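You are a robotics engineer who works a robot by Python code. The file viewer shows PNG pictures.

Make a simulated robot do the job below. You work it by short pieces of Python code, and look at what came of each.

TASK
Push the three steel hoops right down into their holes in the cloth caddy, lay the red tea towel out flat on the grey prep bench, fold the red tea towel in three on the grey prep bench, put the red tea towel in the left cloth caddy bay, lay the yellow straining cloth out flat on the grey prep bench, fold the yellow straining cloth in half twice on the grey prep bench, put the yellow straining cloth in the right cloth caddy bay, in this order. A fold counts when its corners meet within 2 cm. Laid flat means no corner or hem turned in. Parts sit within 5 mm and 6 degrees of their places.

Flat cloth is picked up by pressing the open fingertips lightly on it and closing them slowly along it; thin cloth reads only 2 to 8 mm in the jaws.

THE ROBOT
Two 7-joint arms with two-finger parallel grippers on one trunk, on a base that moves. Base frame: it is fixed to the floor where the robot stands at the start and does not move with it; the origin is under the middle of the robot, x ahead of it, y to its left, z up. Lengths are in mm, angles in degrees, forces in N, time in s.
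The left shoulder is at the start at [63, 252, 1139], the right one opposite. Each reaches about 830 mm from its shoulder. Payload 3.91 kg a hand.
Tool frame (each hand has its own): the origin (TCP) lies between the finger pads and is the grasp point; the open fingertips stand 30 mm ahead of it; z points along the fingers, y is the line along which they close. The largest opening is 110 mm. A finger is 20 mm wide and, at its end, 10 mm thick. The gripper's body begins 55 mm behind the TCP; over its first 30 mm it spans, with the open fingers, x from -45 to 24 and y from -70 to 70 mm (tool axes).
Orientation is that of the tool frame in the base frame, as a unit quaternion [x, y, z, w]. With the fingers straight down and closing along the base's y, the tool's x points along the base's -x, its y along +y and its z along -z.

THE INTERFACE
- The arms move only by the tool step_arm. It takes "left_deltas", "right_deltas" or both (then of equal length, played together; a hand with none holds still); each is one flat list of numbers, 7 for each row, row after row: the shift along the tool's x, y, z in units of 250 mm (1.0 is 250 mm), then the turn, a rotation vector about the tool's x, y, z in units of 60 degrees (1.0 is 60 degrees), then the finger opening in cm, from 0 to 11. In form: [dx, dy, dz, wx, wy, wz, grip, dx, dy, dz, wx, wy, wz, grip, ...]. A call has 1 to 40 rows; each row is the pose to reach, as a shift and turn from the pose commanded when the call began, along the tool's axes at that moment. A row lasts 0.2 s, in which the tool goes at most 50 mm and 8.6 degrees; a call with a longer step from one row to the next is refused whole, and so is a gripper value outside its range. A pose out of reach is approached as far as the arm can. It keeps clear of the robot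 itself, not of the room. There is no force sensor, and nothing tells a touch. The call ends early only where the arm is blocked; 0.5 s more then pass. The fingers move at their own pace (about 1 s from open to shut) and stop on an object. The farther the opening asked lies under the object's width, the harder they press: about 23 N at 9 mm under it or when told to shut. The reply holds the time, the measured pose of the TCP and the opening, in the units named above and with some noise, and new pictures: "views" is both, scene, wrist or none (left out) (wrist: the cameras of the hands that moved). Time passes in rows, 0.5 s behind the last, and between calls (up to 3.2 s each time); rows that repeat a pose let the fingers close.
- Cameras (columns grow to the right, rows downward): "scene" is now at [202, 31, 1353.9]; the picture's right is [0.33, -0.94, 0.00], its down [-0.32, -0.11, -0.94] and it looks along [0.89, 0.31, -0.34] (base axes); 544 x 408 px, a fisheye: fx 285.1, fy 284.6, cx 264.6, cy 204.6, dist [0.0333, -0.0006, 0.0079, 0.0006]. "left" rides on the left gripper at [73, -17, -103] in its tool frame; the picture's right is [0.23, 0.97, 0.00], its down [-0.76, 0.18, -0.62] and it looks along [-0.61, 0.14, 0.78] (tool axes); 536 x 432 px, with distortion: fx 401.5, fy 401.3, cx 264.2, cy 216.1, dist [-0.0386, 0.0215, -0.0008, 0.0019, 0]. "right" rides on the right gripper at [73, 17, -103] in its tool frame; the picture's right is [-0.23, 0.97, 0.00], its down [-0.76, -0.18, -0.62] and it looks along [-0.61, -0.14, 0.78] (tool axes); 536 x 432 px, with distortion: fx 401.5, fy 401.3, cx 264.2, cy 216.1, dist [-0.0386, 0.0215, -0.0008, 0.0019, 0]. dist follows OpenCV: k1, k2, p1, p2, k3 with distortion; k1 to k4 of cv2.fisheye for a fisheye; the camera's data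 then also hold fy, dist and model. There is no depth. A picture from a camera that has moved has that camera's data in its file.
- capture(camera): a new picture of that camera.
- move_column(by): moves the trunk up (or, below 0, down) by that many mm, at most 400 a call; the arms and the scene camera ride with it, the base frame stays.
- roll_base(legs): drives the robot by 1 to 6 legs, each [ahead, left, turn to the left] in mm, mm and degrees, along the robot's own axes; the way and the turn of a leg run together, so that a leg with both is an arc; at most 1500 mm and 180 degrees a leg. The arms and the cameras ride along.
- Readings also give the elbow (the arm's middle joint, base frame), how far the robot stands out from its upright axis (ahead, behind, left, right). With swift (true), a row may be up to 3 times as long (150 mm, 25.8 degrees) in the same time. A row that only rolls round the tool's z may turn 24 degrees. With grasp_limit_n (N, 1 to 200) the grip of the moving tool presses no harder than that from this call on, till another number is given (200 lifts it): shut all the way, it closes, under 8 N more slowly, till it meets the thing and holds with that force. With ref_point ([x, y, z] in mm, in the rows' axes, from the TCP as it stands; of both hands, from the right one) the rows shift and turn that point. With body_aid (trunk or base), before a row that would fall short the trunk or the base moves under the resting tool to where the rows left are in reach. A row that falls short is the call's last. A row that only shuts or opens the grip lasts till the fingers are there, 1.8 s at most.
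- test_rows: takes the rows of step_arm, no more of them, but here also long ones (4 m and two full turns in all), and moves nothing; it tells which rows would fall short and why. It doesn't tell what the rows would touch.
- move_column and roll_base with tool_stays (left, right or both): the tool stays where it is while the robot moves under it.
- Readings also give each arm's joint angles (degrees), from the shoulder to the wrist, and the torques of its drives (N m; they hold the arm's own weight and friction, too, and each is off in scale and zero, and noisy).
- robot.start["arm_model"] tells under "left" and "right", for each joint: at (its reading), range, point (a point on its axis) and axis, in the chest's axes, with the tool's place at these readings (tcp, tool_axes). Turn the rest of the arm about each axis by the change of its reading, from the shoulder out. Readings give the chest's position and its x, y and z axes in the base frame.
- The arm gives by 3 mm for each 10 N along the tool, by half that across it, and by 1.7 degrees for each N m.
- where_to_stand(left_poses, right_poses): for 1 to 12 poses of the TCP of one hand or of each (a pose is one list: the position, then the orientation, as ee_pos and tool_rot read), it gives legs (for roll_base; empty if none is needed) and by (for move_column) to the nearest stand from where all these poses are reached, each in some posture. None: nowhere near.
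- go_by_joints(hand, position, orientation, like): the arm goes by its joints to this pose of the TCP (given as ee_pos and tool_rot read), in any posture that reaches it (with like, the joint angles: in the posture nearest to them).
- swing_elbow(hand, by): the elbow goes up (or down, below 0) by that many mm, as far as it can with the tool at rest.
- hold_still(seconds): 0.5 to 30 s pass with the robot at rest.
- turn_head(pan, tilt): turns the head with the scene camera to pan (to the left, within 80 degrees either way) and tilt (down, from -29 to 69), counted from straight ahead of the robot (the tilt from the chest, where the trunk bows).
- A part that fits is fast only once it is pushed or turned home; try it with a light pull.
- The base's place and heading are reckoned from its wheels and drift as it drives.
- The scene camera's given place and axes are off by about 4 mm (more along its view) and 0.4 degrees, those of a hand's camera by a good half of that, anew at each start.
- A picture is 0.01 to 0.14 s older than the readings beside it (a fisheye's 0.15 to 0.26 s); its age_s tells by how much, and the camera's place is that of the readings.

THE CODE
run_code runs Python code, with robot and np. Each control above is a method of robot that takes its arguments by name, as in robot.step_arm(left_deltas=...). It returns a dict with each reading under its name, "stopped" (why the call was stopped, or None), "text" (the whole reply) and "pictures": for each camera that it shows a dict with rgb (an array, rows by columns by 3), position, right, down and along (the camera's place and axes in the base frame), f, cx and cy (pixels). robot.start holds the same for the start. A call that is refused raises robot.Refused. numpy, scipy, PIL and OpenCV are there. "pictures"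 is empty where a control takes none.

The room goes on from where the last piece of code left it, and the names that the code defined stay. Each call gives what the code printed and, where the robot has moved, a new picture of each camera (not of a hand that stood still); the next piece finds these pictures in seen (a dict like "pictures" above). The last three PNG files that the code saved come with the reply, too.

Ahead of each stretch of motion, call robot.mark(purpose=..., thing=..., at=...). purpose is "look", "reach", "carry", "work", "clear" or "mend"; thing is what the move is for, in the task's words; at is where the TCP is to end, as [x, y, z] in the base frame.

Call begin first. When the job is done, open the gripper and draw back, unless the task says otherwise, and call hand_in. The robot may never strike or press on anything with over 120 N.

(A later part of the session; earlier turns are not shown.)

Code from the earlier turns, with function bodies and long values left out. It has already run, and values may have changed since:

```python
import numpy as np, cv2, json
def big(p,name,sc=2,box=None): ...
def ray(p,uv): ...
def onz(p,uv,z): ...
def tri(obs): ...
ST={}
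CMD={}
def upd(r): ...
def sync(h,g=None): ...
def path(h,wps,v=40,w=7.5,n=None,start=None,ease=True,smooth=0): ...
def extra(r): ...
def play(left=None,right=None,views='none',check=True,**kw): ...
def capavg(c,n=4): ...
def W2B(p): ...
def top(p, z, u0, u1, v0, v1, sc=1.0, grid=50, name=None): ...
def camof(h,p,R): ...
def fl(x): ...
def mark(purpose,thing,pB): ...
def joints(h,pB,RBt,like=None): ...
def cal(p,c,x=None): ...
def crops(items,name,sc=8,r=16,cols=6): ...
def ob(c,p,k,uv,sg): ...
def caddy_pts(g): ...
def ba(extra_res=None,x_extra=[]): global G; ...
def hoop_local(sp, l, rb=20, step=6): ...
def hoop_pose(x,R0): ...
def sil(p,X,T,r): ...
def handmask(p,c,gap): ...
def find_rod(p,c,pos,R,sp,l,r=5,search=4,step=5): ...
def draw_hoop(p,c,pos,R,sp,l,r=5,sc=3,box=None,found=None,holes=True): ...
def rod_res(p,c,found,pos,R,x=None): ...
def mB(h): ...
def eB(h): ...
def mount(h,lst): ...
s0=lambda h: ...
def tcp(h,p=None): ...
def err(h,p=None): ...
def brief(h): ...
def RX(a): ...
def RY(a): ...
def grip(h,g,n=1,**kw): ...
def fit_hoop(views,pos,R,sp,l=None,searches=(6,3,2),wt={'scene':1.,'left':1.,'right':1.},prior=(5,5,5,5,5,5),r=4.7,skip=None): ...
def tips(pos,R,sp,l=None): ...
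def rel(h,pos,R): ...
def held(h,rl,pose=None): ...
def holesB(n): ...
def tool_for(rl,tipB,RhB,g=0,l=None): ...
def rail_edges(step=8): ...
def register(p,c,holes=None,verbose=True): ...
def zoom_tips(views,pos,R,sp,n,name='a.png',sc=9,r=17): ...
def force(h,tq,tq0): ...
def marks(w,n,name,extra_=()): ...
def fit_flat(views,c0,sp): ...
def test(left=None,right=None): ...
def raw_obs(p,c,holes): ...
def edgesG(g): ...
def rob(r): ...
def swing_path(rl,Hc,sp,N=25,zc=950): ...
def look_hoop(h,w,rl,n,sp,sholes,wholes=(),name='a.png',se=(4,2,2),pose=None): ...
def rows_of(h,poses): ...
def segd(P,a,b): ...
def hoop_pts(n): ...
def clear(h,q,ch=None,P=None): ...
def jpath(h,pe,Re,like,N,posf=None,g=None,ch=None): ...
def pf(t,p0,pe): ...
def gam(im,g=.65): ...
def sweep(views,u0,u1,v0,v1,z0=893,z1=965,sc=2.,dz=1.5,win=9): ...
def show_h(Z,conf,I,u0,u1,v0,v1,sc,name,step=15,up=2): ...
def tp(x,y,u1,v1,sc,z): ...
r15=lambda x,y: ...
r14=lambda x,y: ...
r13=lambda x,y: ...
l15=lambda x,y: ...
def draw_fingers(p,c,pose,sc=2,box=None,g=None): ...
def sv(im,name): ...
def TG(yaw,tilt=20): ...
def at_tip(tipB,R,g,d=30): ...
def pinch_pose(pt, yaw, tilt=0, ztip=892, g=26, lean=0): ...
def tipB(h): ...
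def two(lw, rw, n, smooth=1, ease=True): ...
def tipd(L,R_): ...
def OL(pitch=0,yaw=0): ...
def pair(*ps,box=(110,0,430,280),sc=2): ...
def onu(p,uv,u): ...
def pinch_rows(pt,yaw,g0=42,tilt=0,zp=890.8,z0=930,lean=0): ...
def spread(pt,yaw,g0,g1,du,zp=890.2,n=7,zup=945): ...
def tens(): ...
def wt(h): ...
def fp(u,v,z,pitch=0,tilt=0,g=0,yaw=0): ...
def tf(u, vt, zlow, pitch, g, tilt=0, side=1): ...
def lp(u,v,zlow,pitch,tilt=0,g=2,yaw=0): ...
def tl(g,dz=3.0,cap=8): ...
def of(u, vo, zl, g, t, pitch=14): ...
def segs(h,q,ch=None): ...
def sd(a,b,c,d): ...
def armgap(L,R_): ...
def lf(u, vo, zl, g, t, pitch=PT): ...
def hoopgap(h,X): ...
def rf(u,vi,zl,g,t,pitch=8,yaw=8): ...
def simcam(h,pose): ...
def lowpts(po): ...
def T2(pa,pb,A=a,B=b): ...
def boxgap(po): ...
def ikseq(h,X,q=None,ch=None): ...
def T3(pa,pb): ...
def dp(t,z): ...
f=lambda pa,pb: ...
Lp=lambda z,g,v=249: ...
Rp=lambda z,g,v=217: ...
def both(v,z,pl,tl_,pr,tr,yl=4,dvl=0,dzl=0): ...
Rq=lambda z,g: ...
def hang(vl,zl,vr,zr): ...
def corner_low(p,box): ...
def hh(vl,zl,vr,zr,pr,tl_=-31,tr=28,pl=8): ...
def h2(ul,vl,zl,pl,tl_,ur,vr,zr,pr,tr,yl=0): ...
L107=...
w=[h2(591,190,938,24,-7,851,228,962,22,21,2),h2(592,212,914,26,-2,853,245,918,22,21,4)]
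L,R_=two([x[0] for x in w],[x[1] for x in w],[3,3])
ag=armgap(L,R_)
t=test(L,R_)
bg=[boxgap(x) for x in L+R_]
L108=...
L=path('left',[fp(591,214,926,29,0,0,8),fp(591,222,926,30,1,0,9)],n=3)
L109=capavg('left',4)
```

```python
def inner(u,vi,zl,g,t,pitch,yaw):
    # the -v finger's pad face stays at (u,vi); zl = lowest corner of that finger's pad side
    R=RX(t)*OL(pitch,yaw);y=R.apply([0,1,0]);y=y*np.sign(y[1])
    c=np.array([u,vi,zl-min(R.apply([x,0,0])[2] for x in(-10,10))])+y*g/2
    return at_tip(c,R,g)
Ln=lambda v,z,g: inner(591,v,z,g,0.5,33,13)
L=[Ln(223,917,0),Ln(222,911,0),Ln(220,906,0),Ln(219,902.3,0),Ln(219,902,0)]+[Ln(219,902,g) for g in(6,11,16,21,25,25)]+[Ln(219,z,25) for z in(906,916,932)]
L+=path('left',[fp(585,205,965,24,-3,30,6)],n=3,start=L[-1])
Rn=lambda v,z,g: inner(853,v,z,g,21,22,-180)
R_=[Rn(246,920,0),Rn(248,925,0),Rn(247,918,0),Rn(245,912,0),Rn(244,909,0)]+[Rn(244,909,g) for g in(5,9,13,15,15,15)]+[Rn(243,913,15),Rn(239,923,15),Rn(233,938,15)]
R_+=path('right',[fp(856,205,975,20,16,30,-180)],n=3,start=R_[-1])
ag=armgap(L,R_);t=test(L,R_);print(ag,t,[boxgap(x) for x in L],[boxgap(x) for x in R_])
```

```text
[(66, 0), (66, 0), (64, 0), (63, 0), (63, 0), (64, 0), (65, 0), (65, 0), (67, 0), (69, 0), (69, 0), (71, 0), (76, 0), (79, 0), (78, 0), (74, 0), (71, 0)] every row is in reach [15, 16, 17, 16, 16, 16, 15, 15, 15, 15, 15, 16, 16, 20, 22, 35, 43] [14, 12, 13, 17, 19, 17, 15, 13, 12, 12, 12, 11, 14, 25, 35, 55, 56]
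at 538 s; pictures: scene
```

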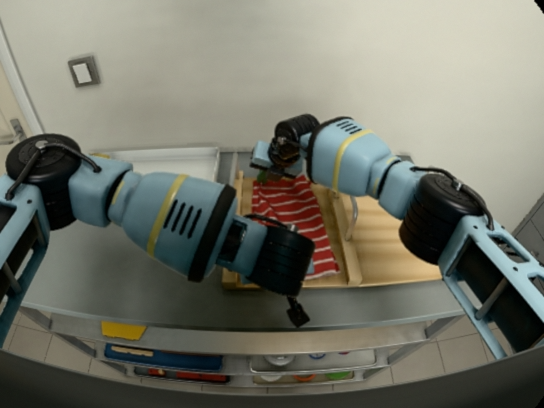

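```python
mark('clear','red tea towel',W2B(L[-1][0]))
r=play(L,R_)
R110=capavg('right',4);L110=capavg('left',4)
big(gam(L110['rgb'],.8),'a.png',2);top(cal(R110,'right'),912,760,900,80,310,4,10,'b.png');big(R110['rgb'],'c.png',2)
```

```text
at 542 s; pictures: scene, right, left, a.png, b.png, c.png
```

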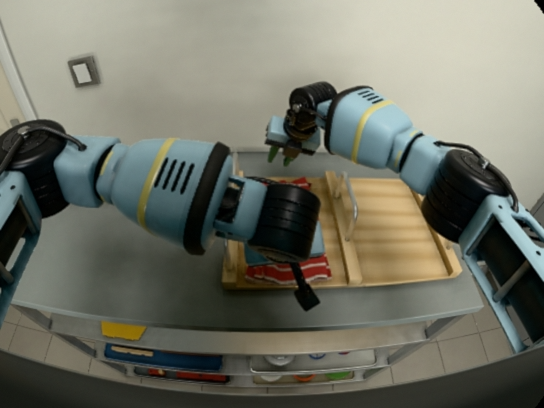

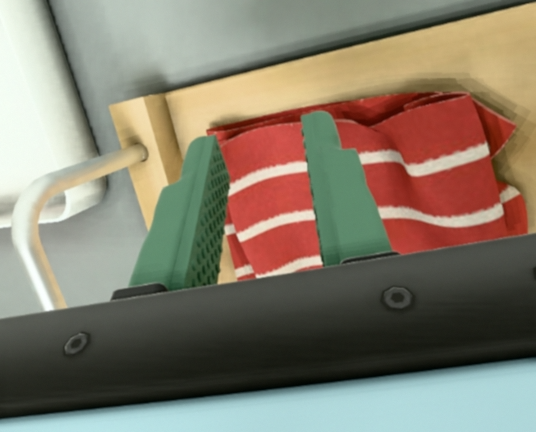

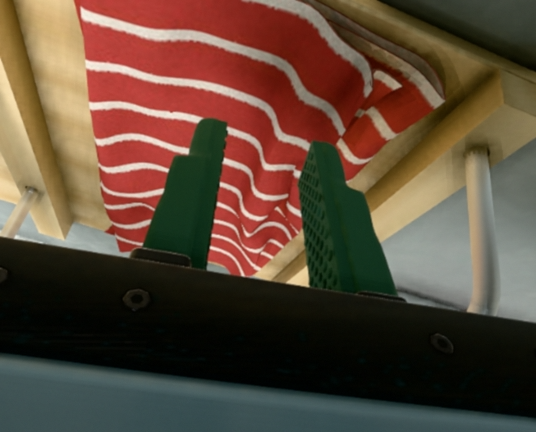

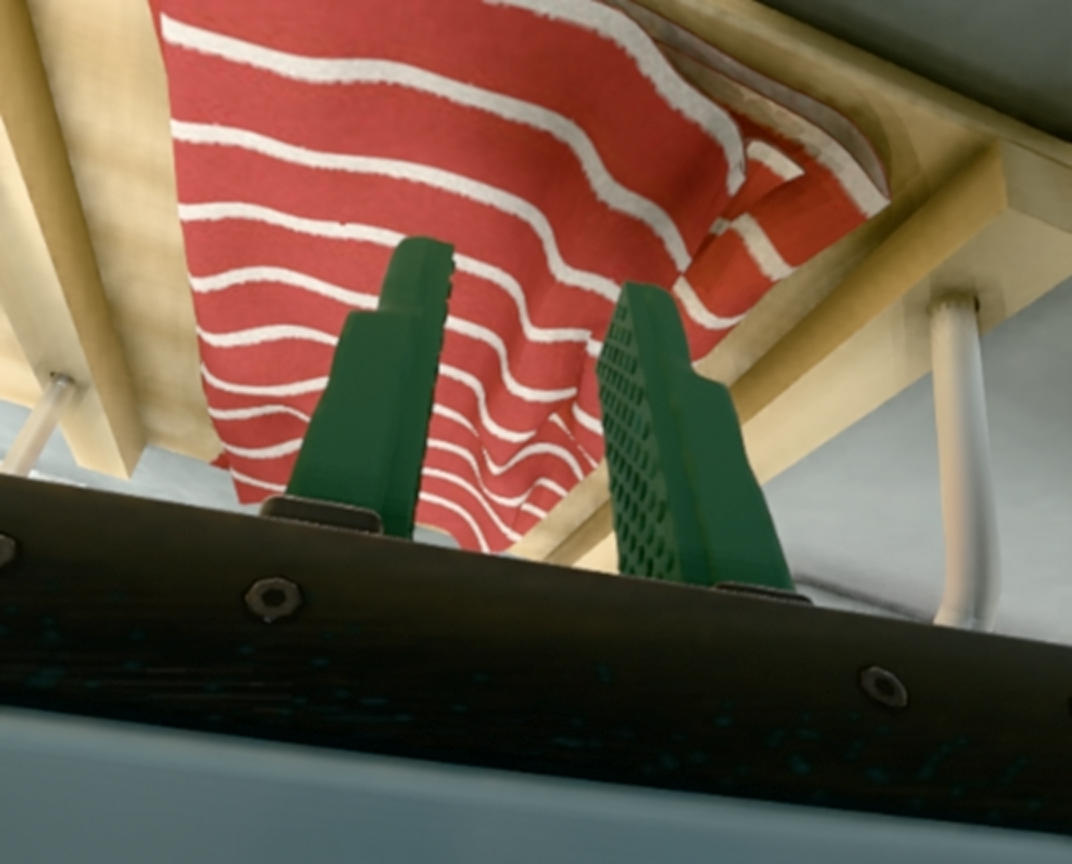

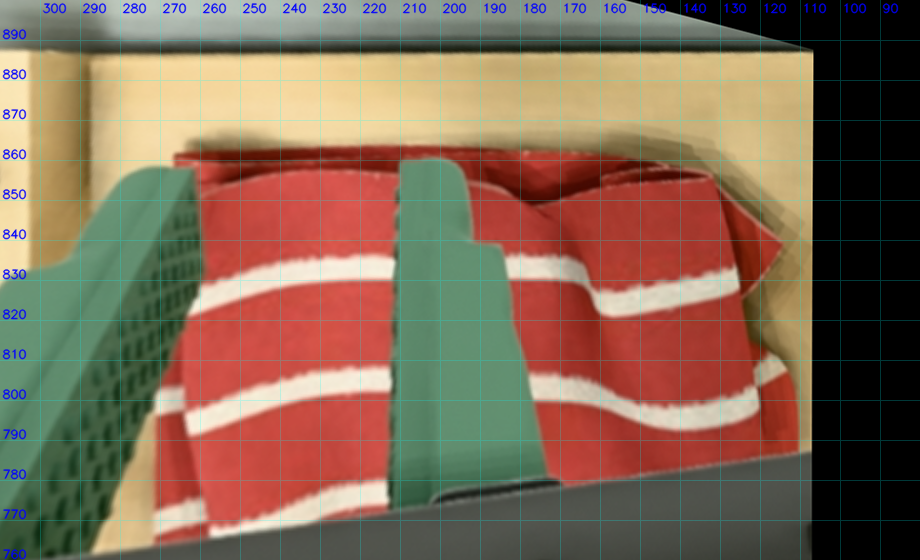

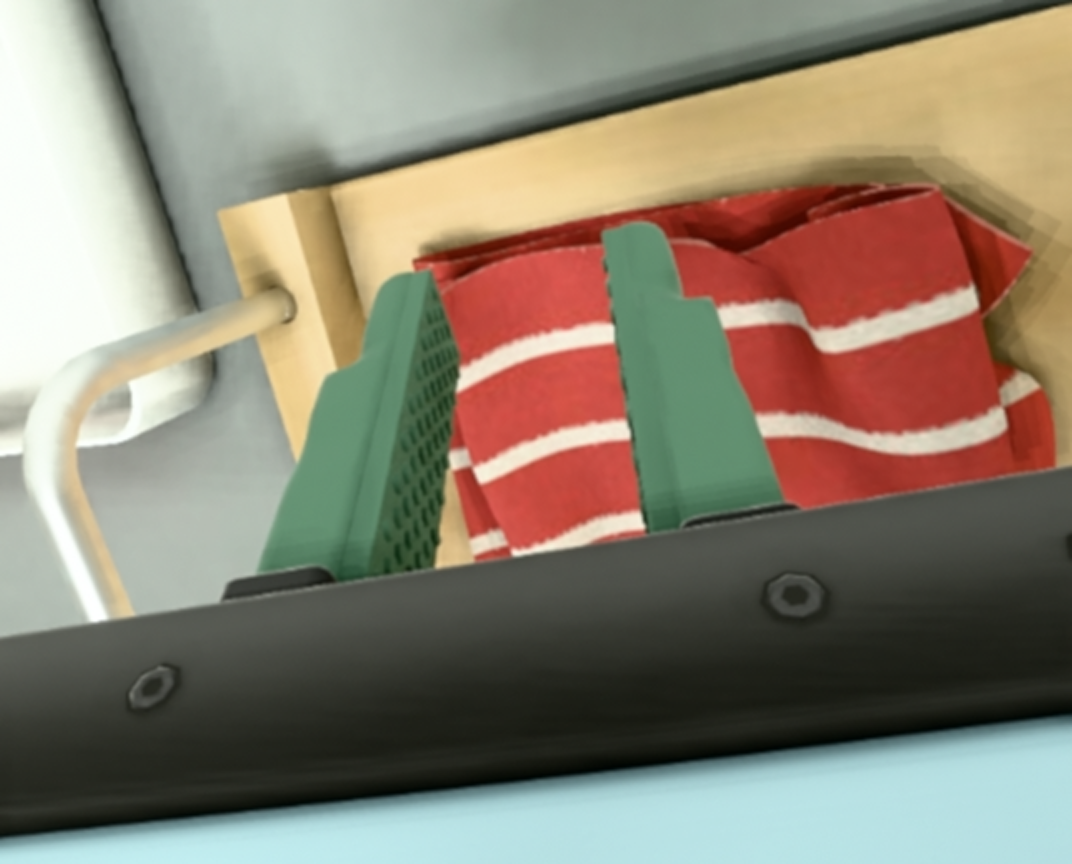

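```python
L=path('left',[fp(560,178,985,20,-8,60,2)],n=7)
R_=path('right',[fp(862,150,985,12,24,44,-180),fp(872,105,968,8,36,56,-180)],n=7,smooth=1)
ag=armgap(L,R_);t=test(L,R_);bg=[boxgap(x) for x in L+R_];print(ag,t,bg)
```

```text
[(79, 0), (86, 0), (88, 0), (83, 0), (74, 3), (78, 8), (81, 12)] right hand would fall short: row 5, 6, 7 (row 5: the arm is stretched; short by 7.0 mm and 2.0 degrees; the last pose is in reach with the trunk moved by -50.0 mm; with body_aid the robot looks for a place from which the rows are in reach) [45, 50, 54, 59, 63, 68, 70, 43, 25, 12, 15, 20, 24, 28]
at 542 s; pictures: scene
```

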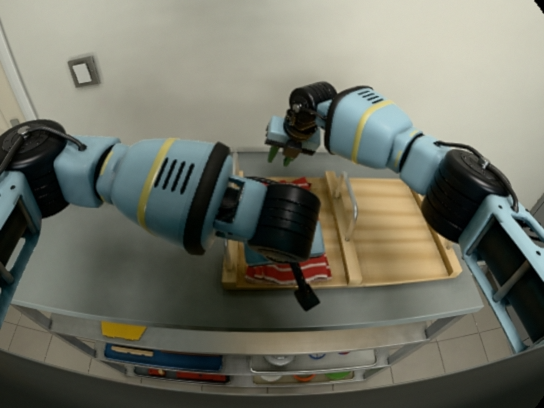

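```python
mark('mend','red tea towel',[868,110,995])
r=upd(robot.move_column(by=-82,tool_stays='both'));print(extra(r),r['stopped'])
for h in('left','right'): sync(h);print(tipB(h))
print(W2B(ST['chest position']).round(),ST['trunk travel left (down, up)'])
L=path('left',[fp(560,178,985,20,-8,60,2)],n=7)
R_=path('right',[fp(866,150,990,11,22,44,-180),fp(872,105,968,8,36,56,-180)],n=7,smooth=1)
ag=armgap(L,R_);t=test(L,R_);bg=[boxgap(x) for x in L+R_];print(ag,t,bg)
if 'every' in t and min(a for a,b in ag)>10 and min(bg)>10:
    r=play(L,R_)
    R111=capavg('right',6);L111=capavg('left',6)
    big(gam(L111['rgb'],.8),'a.png',2);big(R111['rgb'],'c.png',4,box=(130,50,420,270))
```

```text
[] None
[584.73 205.25 966.5 ]
[855.6  204.71 978.72]
[ 206.  235. 1152.] [-403.0, 111.0]
[(93, 0), (103, 0), (110, 0), (118, 0), (125, 0), (130, 0), (132, 0)] every row is in reach [46, 50, 55, 59, 64, 68, 70, 43, 27, 21, 22, 24, 26, 28]
at 547 s; pictures: scene, right, left, a.png, c.png
```

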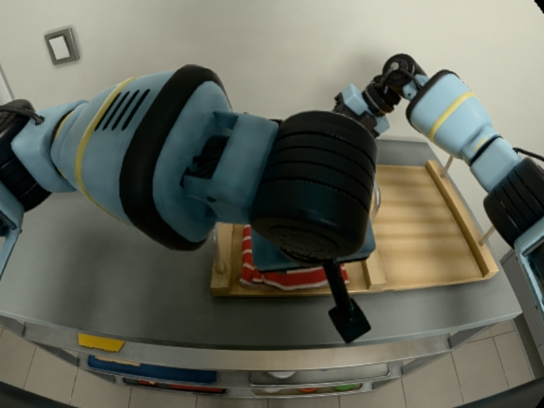

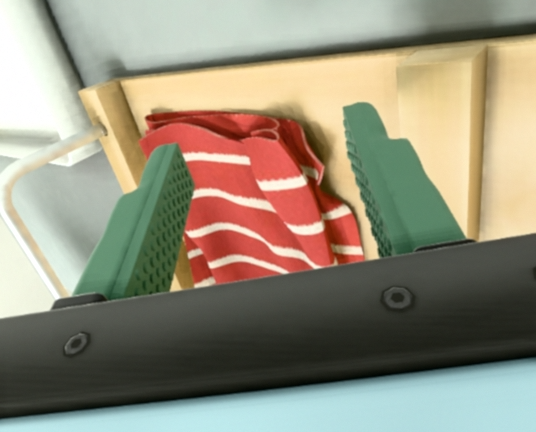

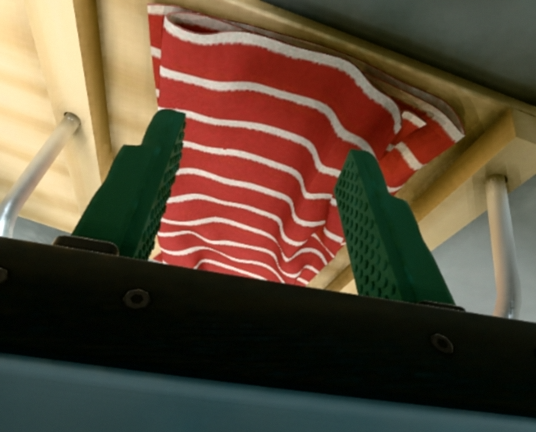

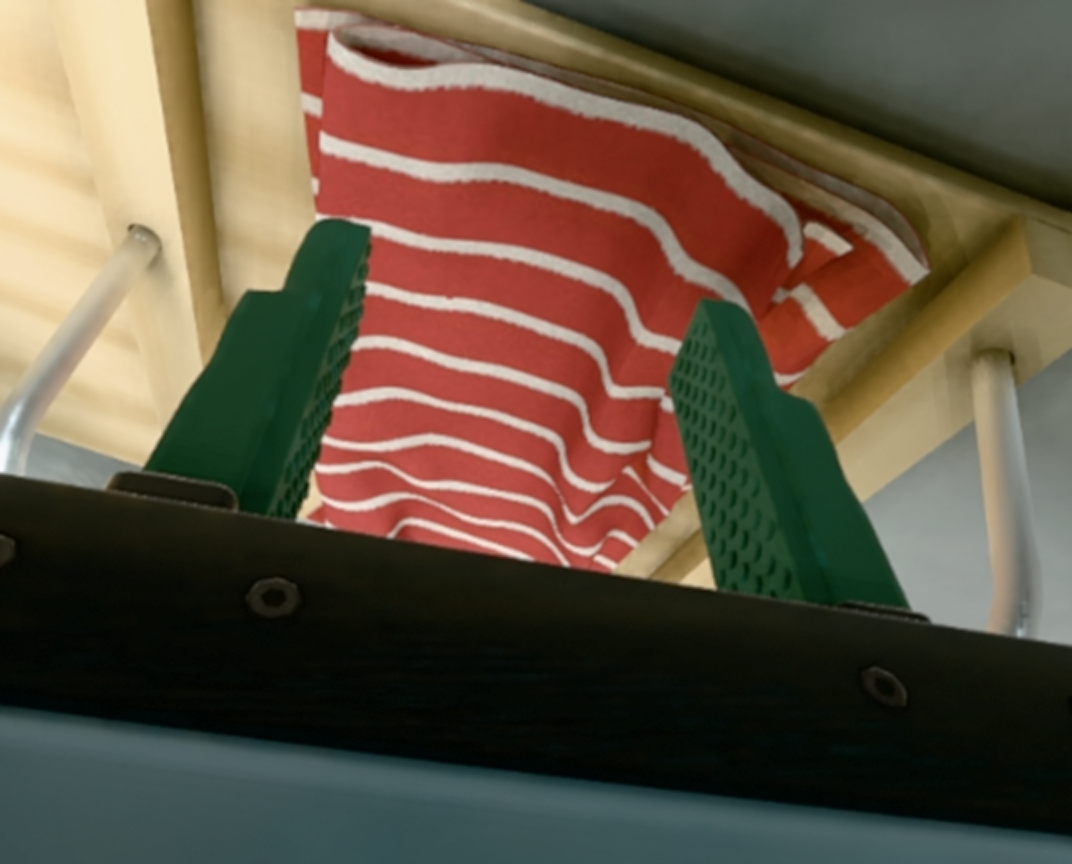

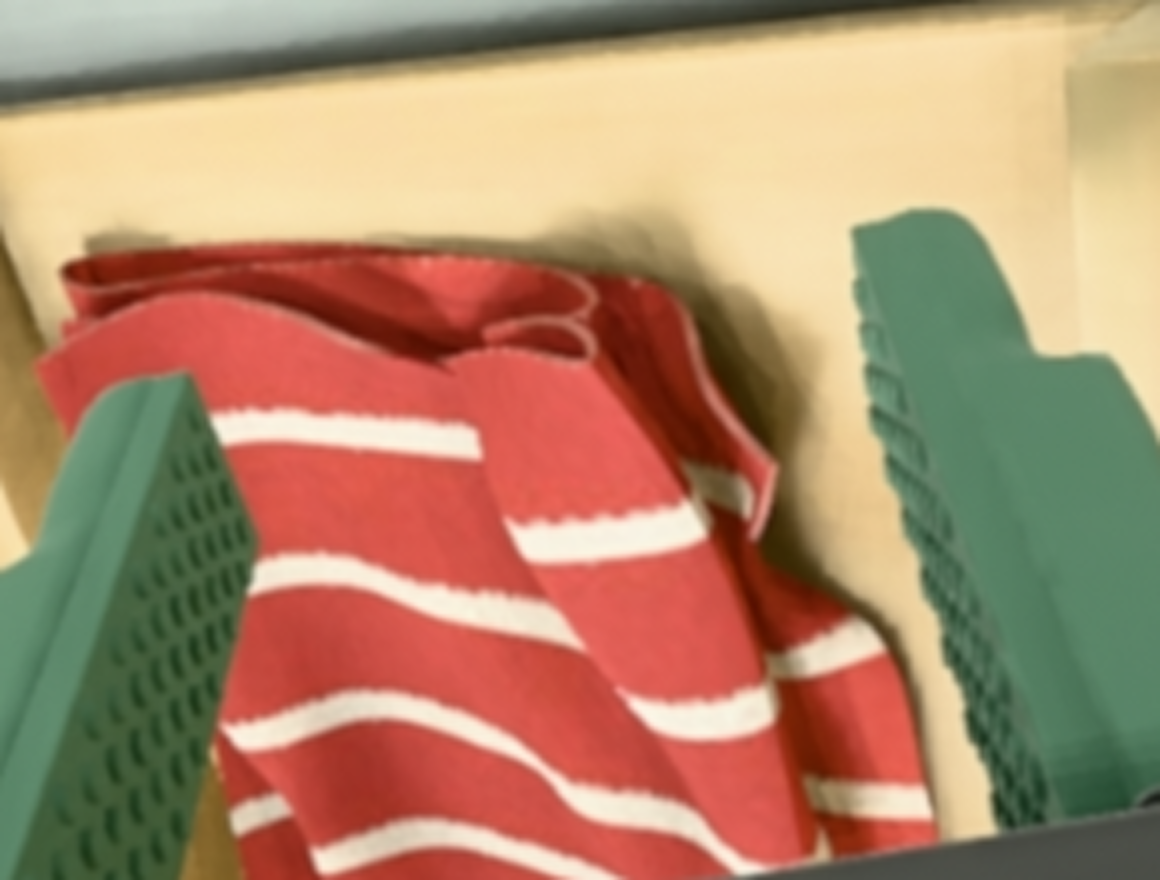

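```python
a,b=cal(R110,'right'),cal(R111,'right')
def T4(pa,pb):
    X,e=tri([(a,np.array(pa)/2),(b,np.array(pb)/4+[130,50])]);return W2B(X).round(0).tolist(),[x.tolist() for x in e]
print('bottom corner',T4((1032,250),(776,465)))
print('corner edge kink',T4((985,315),(753,537)))
print('B end',T4((940,188),(592,352)))
print('pleat inner',T4((810,213),(485,335)))
print('notch',T4((745,253),(447,364)))
print('A end',T4((415,262),(62,272)))
print('B stripe1',T4((976,298),(705,520)),'B stripe2',T4((1005,422),(775,705)))
print('edge stripe2',T4((1030,378),(880,635)))
for z in(910,918,926): print(z,[W2B(onz(b,np.array(p)/4+[130,50],z)).round().tolist() for p in((38,368),(62,325),(597,295),(660,285))])
a2,b2=cal(L110,'left'),cal(L111,'left')
f=lambda pa,pb:T2(pa,pb,a2,b2)
print('near top corner',f((804,173),(852,246)),'A',f((888,202),(929,270)),'fin',f((738,192),(797,266)))
print('B 2nd stripe',f((163,27),(322,143)))
for z in(903,910,916): print(z,[W2B(onz(b2,np.array(p)/2,z)).round().tolist() for p in((296,9),(329,42))])
```

```text
bottom corner ([839.0, 115.0, 915.0], [[0.3, 0.4], [-0.2, -0.4]])
corner edge kink ([825.0, 123.0, 910.0], [[0.1, 0.1], [-0.1, -0.1]])
B end ([857.0, 133.0, 924.0], [[-0.3, -0.7], [0.2, 0.5]])
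pleat inner ([855.0, 159.0, 915.0], [[0.2, 0.3], [-0.2, -0.3]])
notch ([847.0, 175.0, 907.0], [[0.5, 0.8], [-0.4, -0.7]])
A end ([860.0, 270.0, 905.0], [[0.2, 0.3], [-0.2, -0.3]])
B stripe1 ([831.0, 126.0, 917.0], [[0.1, 0.1], [-0.1, -0.1]]) B stripe2 ([801.0, 121.0, 915.0], [[-0.4, -0.8], [0.2, 0.7]])
edge stripe2 ([805.0, 113.0, 899.0], [[0.4, 0.6], [-0.2, -0.6]])
910 [[842.0, 281.0, 910.0], [851.0, 267.0, 910.0], [859.0, 141.0, 910.0], [861.0, 131.0, 910.0]]
918 [[846.0, 267.0, 918.0], [855.0, 254.0, 918.0], [863.0, 135.0, 918.0], [864.0, 125.0, 918.0]]
926 [[851.0, 254.0, 926.0], [859.0, 242.0, 926.0], [866.0, 128.0, 926.0], [867.0, 119.0, 926.0]]
near top corner (array([ 469.,  188., 1057.]), [[4.1, 3.0], [-0.8, -0.5]]) A (array([606., 306., 869.]), [[1.0, -0.8], [-0.9, 0.7]]) fin (array([542., 225., 968.]), [[0.1, 0.6], [-0.1, -0.5]])
B 2nd stripe (array([595., 116., 923.]), [[0.0, -0.2], [-0.0, 0.1]])
903 [[573.0, 101.0, 903.0], [579.0, 110.0, 903.0]]
910 [[568.0, 104.0, 910.0], [574.0, 112.0, 910.0]]
916 [[564.0, 106.0, 916.0], [570.0, 114.0, 916.0]]
at 547 s; pictures: none, as the robot has not moved
```

```python
for z in(906,912): print(z,[W2B(onz(b2,np.array(p)/2,z)).round().tolist() for p in((852,246),(929,270),(797,266))])
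def low_outer(u,v,z,g,t,pitch,yaw=-180):
    # lowest corner (near, outer edge) of the -v finger at (u,v,z)
    R=RX(t)*OL(pitch,yaw);y=R.apply([0,1,0]);y=y*np.sign(y[1]);x=R.apply([1,0,0]);x=x*np.sign(x[0])
    return at_tip(np.array([u,v,z])+y*(g/2+7)+x*9,R,g)
D=lambda u,v,z: low_outer(u,v,z,96,14,6)
X=path('right',[D(845,108,948),D(838,117,926)],n=6,smooth=1)+[D(837,118,z) for z in(916,908,902,900,899.8)]+[D(837+21*t,118-13*t,899.8) for t in(.12,.4,.7,.92,1)]+[D(858,105,z) for z in(904,916)]
X+=path('right',[fp(868,112,950,6,30,60,-180)],n=4,start=X[-1])
print([boxgap(x) for x in X],min(a for a,b in armgap([tuple(CMD['left'])],X)),test(right=X))
```

```text
906 [[579.0, 261.0, 906.0], [578.0, 283.0, 906.0], [592.0, 251.0, 906.0]]
912 [[575.0, 258.0, 912.0], [573.0, 280.0, 912.0], [587.0, 249.0, 912.0]]
[24, 19, 15, 11, 14, 16, 14, 12, 11, 11, 10, 9, 7, 9, 13, 14, 15, 17, 17, 20, 21, 22] 44 every row is in reach
at 547 s; pictures: scene
```

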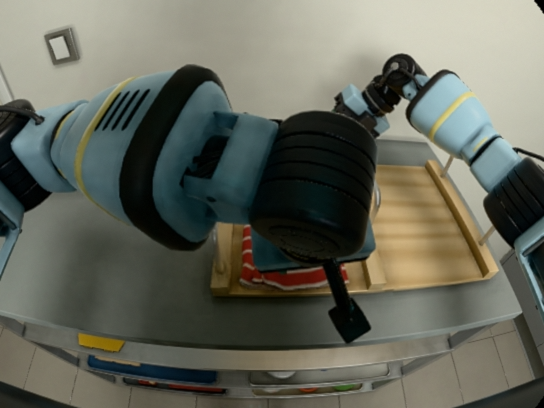

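```python
mark('mend','red tea towel',W2B(X[15][0]))
r=play(right=X)
R112=capavg('right',6)
big(R112['rgb'],'c.png',4,box=(110,30,420,270));top(cal(R112,'right'),905,780,900,80,300,5,10,'b.png');
```

```text
at 552 s; pictures: scene, right, c.png, b.png
```

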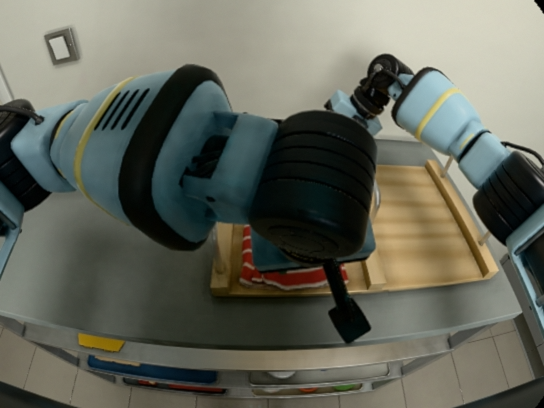

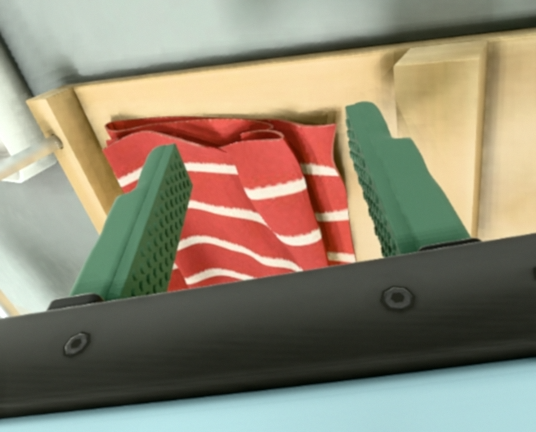

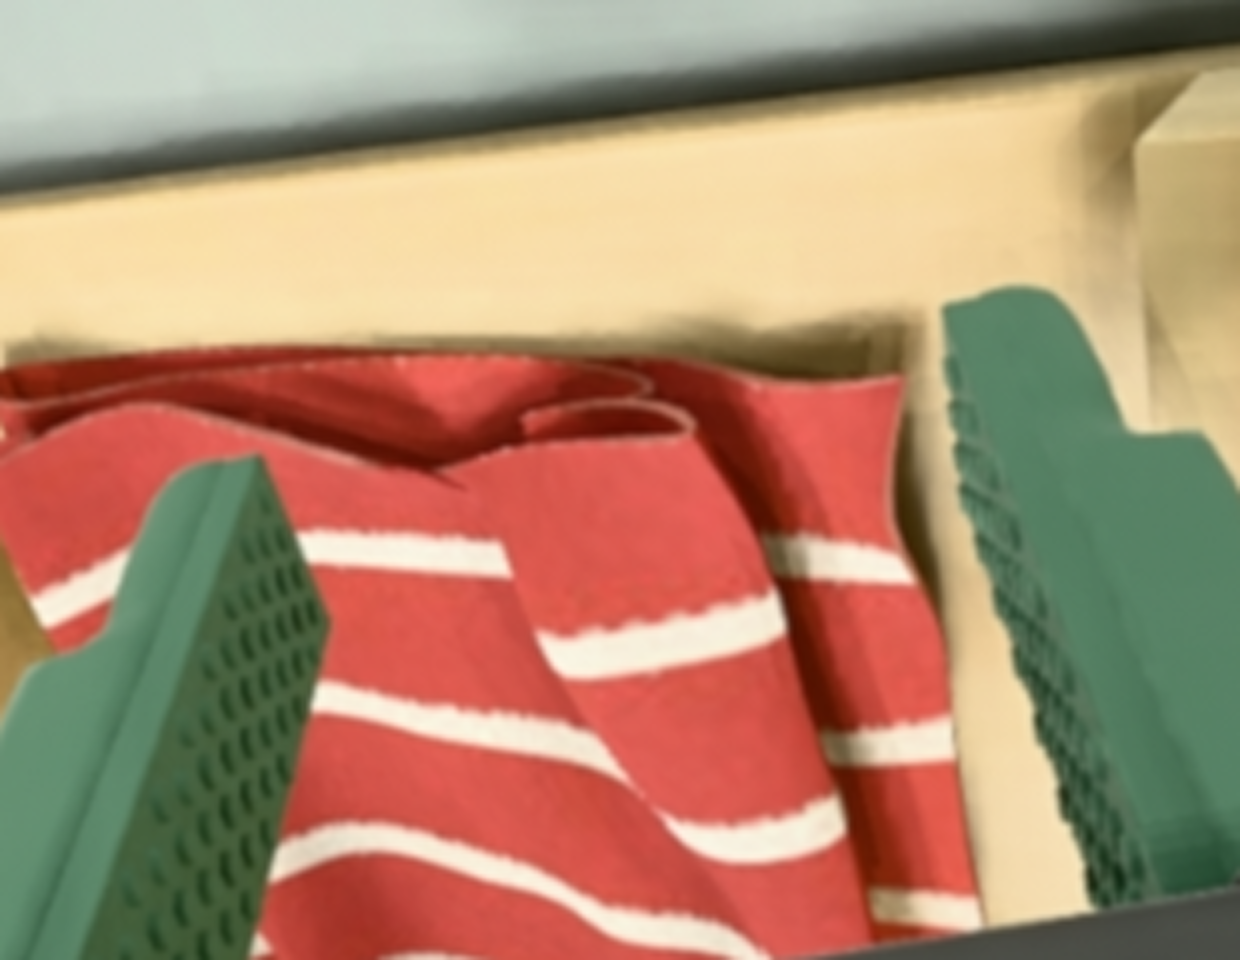

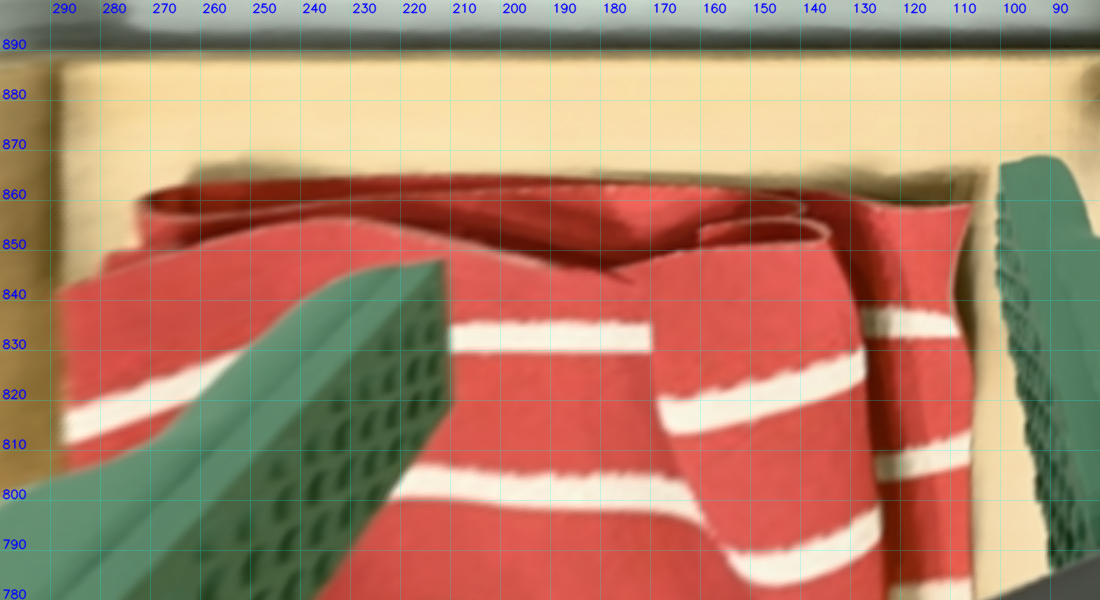

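```python
X=path('right',[fp(853,102,940,2,50,30,-180)],v=20,w=6)
bg=[boxgap(x) for x in X];t=test(right=X);print(bg,t,[lowpts(x)[:,2].min().round() for x in X])
if min(bg)>=10 and 'every' in t:
    mark('mend','red tea towel',W2B(X[-1][0]))
    r=play(right=X)
    R113=capavg('right',6)
    big(R113['rgb'],'c.png',4,box=(110,30,420,270))
```

```text
[21, 18, 16, 14, 14] every row is in reach [np.float64(927.0), np.float64(924.0), np.float64(922.0), np.float64(921.0), np.float64(921.0)]
at 553 s; pictures: scene, right, c.png
```

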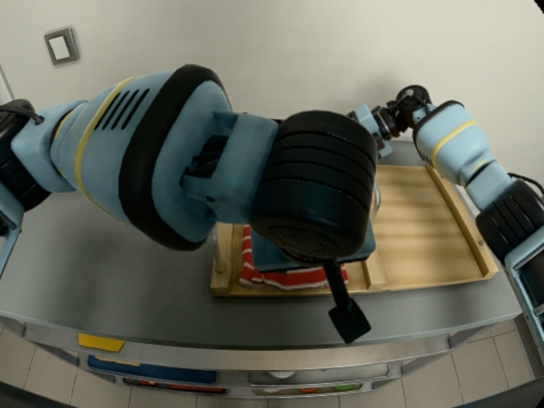

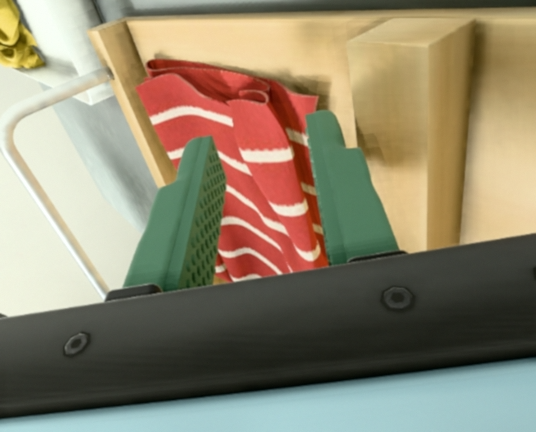

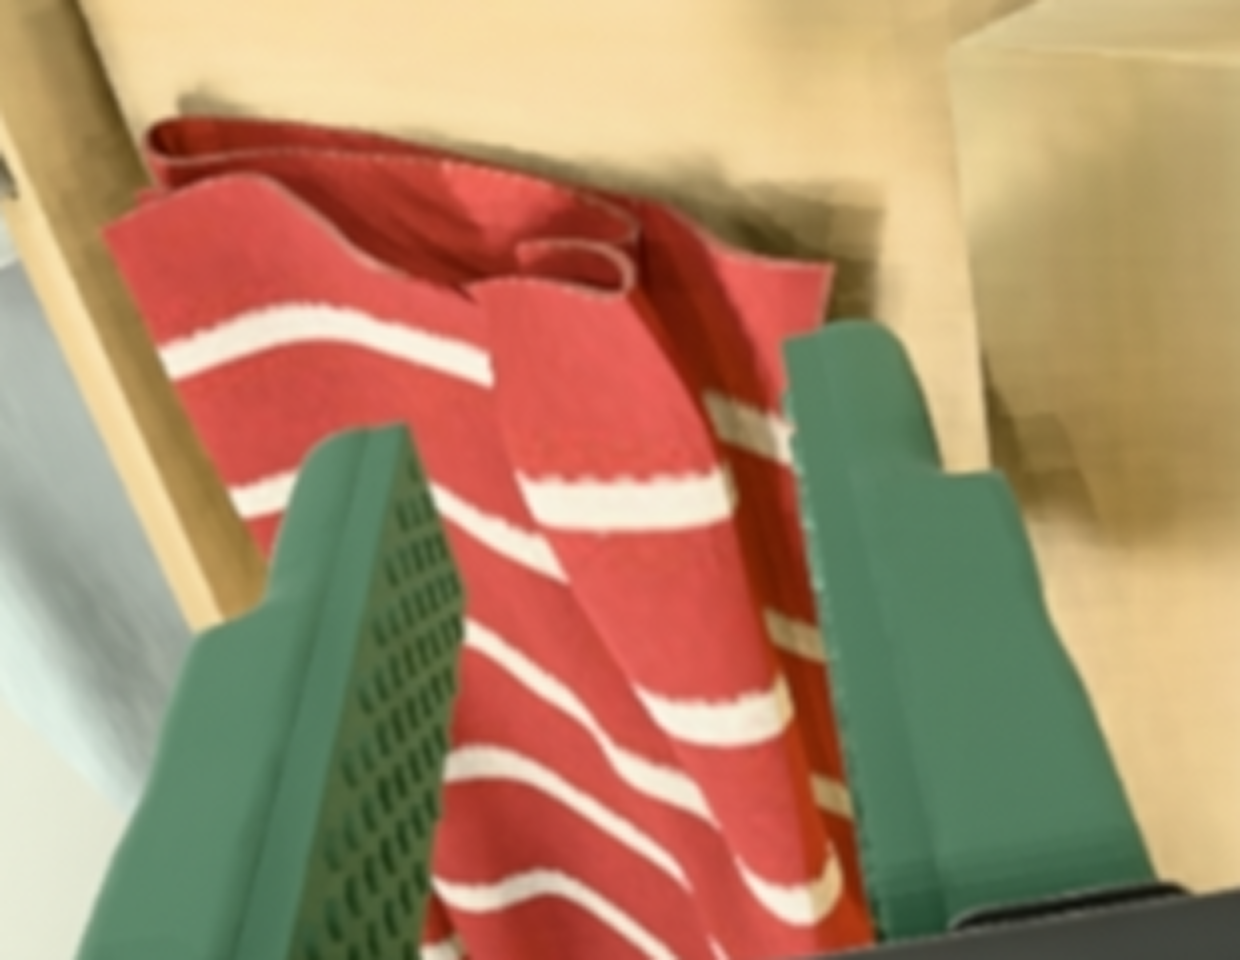

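```python
a,b=cal(R112,'right'),cal(R113,'right')
def T5(pa,pb):
    X,e=tri([(a,np.array(pa)/4+[110,30]),(b,np.array(pb)/4+[110,30])]);return W2B(X).round(1).tolist(),[x.tolist() for x in e]
print('corner',T5((902,377),(834,266)))
print('upper apex top',T5((692,430),(626,290)),'apex',T5((694,420),(632,272)))
print('upper under',T5((630,400),(590,241)))
print('lower apex',T5((652,386),(637,232)))
print('pleat inner',T5((524,415),(518,246)))
print('ridge hem',T5((500,455),(478,288)))
print('stripe1 nose',T5((783,610),(732,492)),'stripe1 ridge',T5((545,648),(527,500)))
print('stripe2 nose',T5((843,815),(791,700)))
# profile curves: intersect rays with plane u=const
def onu(p,uv,u):
    d=W2B(p['position']+ray(p,uv))-W2B(p['position']);c=W2B(p['position']);return (c+d*(u-c[0])/d[0]).round(0)
print([onu(b,np.array(q)/4+[110,30],857).tolist() for q in((478,288),(560,285),(626,290),(632,272),(590,241),(518,246),(637,232),(105,230),(140,192),(240,175))])
```

```text
corner ([859.5, 105.0, 906.3], [[-0.0, -0.1], [0.0, 0.1]])
upper apex top ([857.8, 126.6, 916.5], [[-0.1, -0.3], [0.1, 0.3]]) apex ([858.7, 127.2, 914.9], [[-0.3, -1.1], [0.2, 1.2]])
upper under ([860.1, 136.8, 912.7], [[-0.2, -1.0], [0.1, 1.0]])
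lower apex ([857.9, 139.0, 904.5], [[-0.1, -0.2], [0.1, 0.3]])
pleat inner ([857.1, 154.3, 911.2], [[-0.0, -0.1], [0.0, 0.1]])
ridge hem ([855.1, 153.5, 918.7], [[0.0, 0.1], [0.0, -0.1]])
stripe1 nose ([831.0, 123.0, 910.9], [[-0.0, -0.0], [0.0, -0.0]]) stripe1 ridge ([827.1, 154.2, 919.9], [[0.5, 1.6], [-0.2, -1.7]])
stripe2 nose ([800.4, 120.5, 910.5], [[-0.4, -1.3], [0.1, 1.3]])
[[857.0, 148.0, 922.0], [857.0, 138.0, 917.0], [857.0, 129.0, 915.0], [857.0, 132.0, 911.0], [857.0, 146.0, 907.0], [857.0, 155.0, 911.0], [857.0, 141.0, 903.0], [857.0, 238.0, 931.0], [857.0, 250.0, 919.0], [857.0, 235.0, 908.0]]
at 553 s; pictures: none, as the robot has not moved
```

```python
def T6(p1,p3):
    X,e=tri([(cal(R111,'right'),np.array(p1)/4+[130,50]),(b,np.array(p3)/4+[110,30])]);return W2B(X).round(1).tolist(),[x.tolist() for x in e]
print('fin apex',T6((38,366),(104,230)),'flap tip',T6((62,324),(139,191)),'A',T6((62,272),(146,140)),'hem low',T6((195,292),(240,174)))
big(R113['rgb'],'a.png',10,box=(125,45,205,125));big(R111['rgb'],'b.png',10,box=(130,95,210,175));big(R112['rgb'],'c.png',10,box=(95,105,175,185))
```

```text
fin apex ([852.2, 252.8, 926.4], [[-0.5, -1.4], [0.5, 1.4]]) flap tip ([855.5, 255.5, 917.2], [[-0.2, -0.6], [0.2, 0.6]]) A ([862.3, 258.1, 911.8], [[0.0, 0.2], [-0.0, -0.2]]) hem low ([860.9, 218.7, 914.9], [[-0.2, -0.6], [0.2, 0.7]])
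at 553 s; pictures: a.png, b.png, c.png
```

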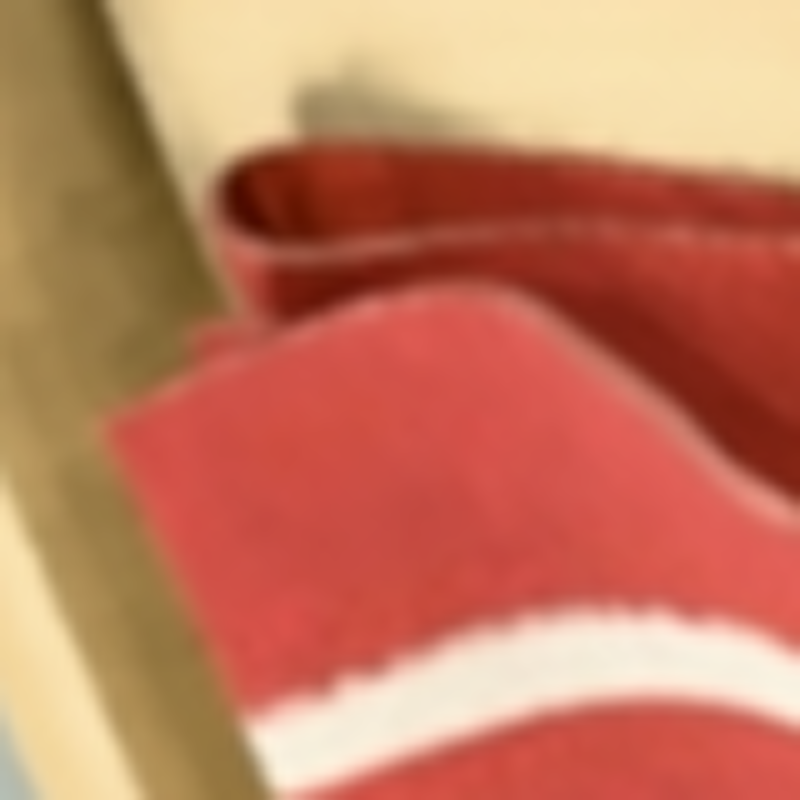

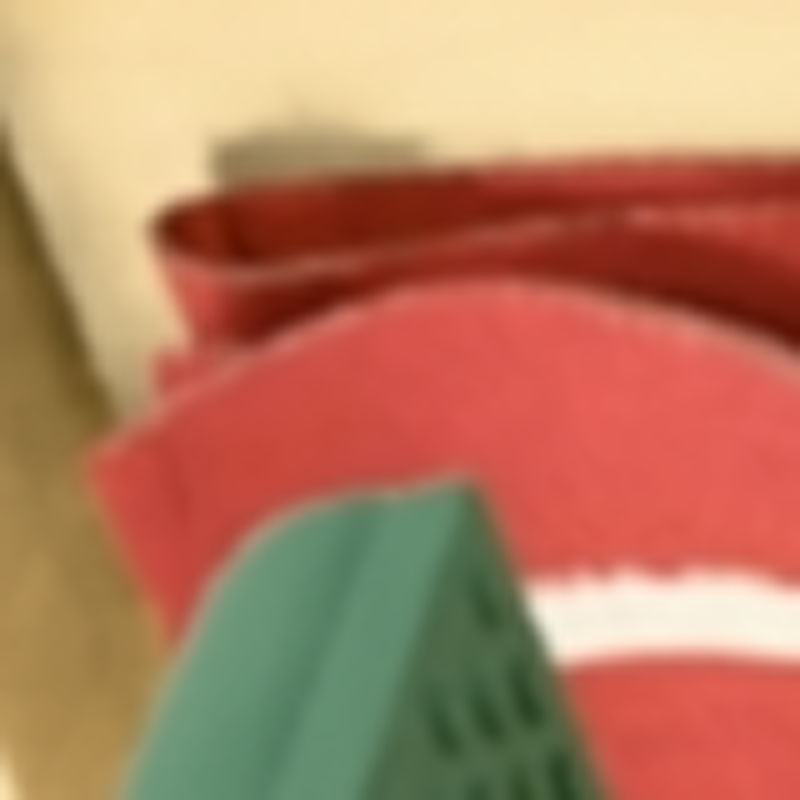

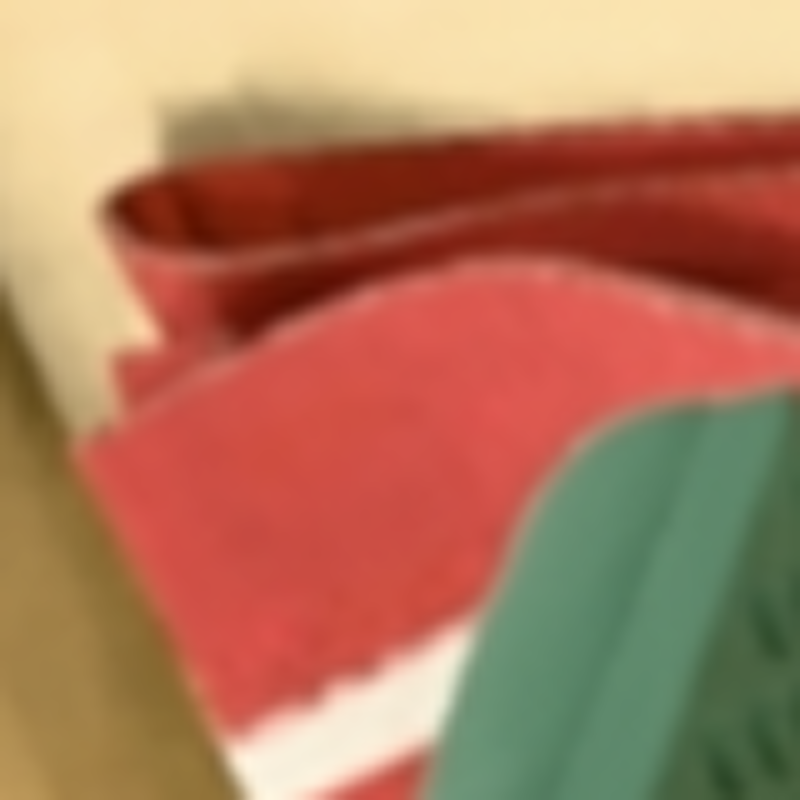

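```python
Ci=lambda v,z,g,t=50,u=849: inner(u,v,z,g,t,2,-180)
X=path('right',[Ci(116,912,24)],n=3,ease=False)+[Ci(124,909.5,22),Ci(131,909.3,22),Ci(136,909.3,22)]+[Ci(136,909.5,g) for g in(17,12,7,3,1,1)]
Y=[Ci(135,912,1),Ci(129,916,1,48),Ci(121,917,1,45),Ci(113,915,1,42),Ci(108,913,1,40)]
print([boxgap(x) for x in X+Y],[lowpts(x)[:,2].min().round() for x in X+Y],test(right=X+Y))
def railgap(po):
    p,R,g=po;P=[]
    for x in(-10,10):
        for zz,th in((30,9),(15,11),(0,18),(-30,22),(-55,24)):
            for s_ in(-1,1): P.append([x,s_*(g/2+th),zz])
    for x in(-45,24):
        for y in np.linspace(-70,70,15): P.append([x,y,-55])
    Q=W2B(p+R.apply(np.array(P,float)))
    d=np.maximum(np.maximum(np.array([556,47,880])-Q,Q-np.array([897,71,923])),0)
    return round(np.linalg.norm(d,axis=1).min())
print([railgap(x) for x in X+Y])
```

```text
[11, 10, 7, 5, 4, 4, 4, 4, 4, 4, 4, 4, 4, 5, 6, 7, 8] [np.float64(915.0), np.float64(910.0), np.float64(904.0), np.float64(902.0), np.float64(902.0), np.float64(902.0), np.float64(902.0), np.float64(902.0), np.float64(902.0), np.float64(902.0), np.float64(902.0), np.float64(902.0), np.float64(904.0), np.float64(909.0), np.float64(910.0), np.float64(908.0), np.float64(907.0)] every row is in reach
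[5, 2, 10, 8, 8, 7, 8, 7, 7, 7, 7, 7, 9, 17, 16, 9, 4]
at 553 s; pictures: scene
```

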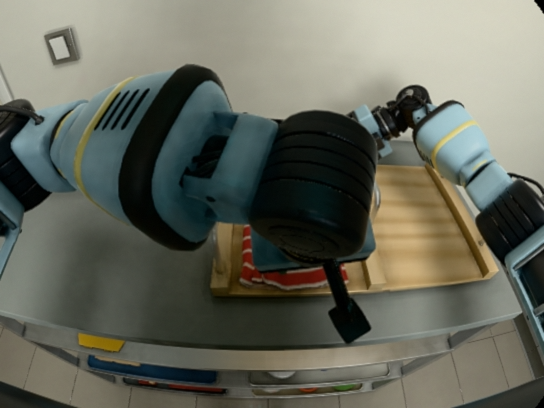

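```python
Ci=lambda v,z,g,t=44,u=852: inner(u,v,z,g,t,0,-180)
X=path('right',[Ci(116,915,22)],n=3,ease=False)+[Ci(124,909.5,20),Ci(131,908.8,20),Ci(136,908.8,20)]+[Ci(136,909,g) for g in(15,11,7,3,1,1)]
Y=[Ci(135,912,1),Ci(129,916,1,42),Ci(121,917,1,39),Ci(113,915,1,36),Ci(108,913,1,34)]
bg=[boxgap(x) for x in X+Y];rg=[railgap(x) for x in X+Y];t=test(right=X+Y);print(bg,rg,[lowpts(x)[:,2].min().round() for x in X+Y],t)
```

```text
[13, 14, 13, 12, 12, 12, 12, 12, 12, 12, 12, 12, 12, 12, 12, 13, 13] [8, 5, 11, 14, 14, 14, 13, 13, 13, 14, 14, 14, 16, 23, 18, 11, 7] [np.float64(916.0), np.float64(912.0), np.float64(908.0), np.float64(903.0), np.float64(902.0), np.float64(902.0), np.float64(902.0), np.float64(902.0), np.float64(902.0), np.float64(902.0), np.float64(902.0), np.float64(902.0), np.float64(905.0), np.float64(909.0), np.float64(911.0), np.float64(909.0), np.float64(907.0)] every row is in reach
at 553 s; pictures: scene
```

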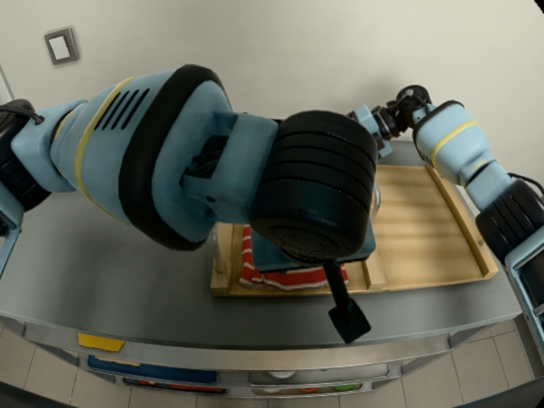

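```python
mark('mend','red tea towel',W2B(X[-1][0]))
r=play(right=X);print(ST['right_finger_gap'])
R114=capavg('right',4)
big(R114['rgb'],'c.png',4,box=(110,30,420,270))
```

```text
2.9
at 556 s; pictures: scene, right, c.png
```

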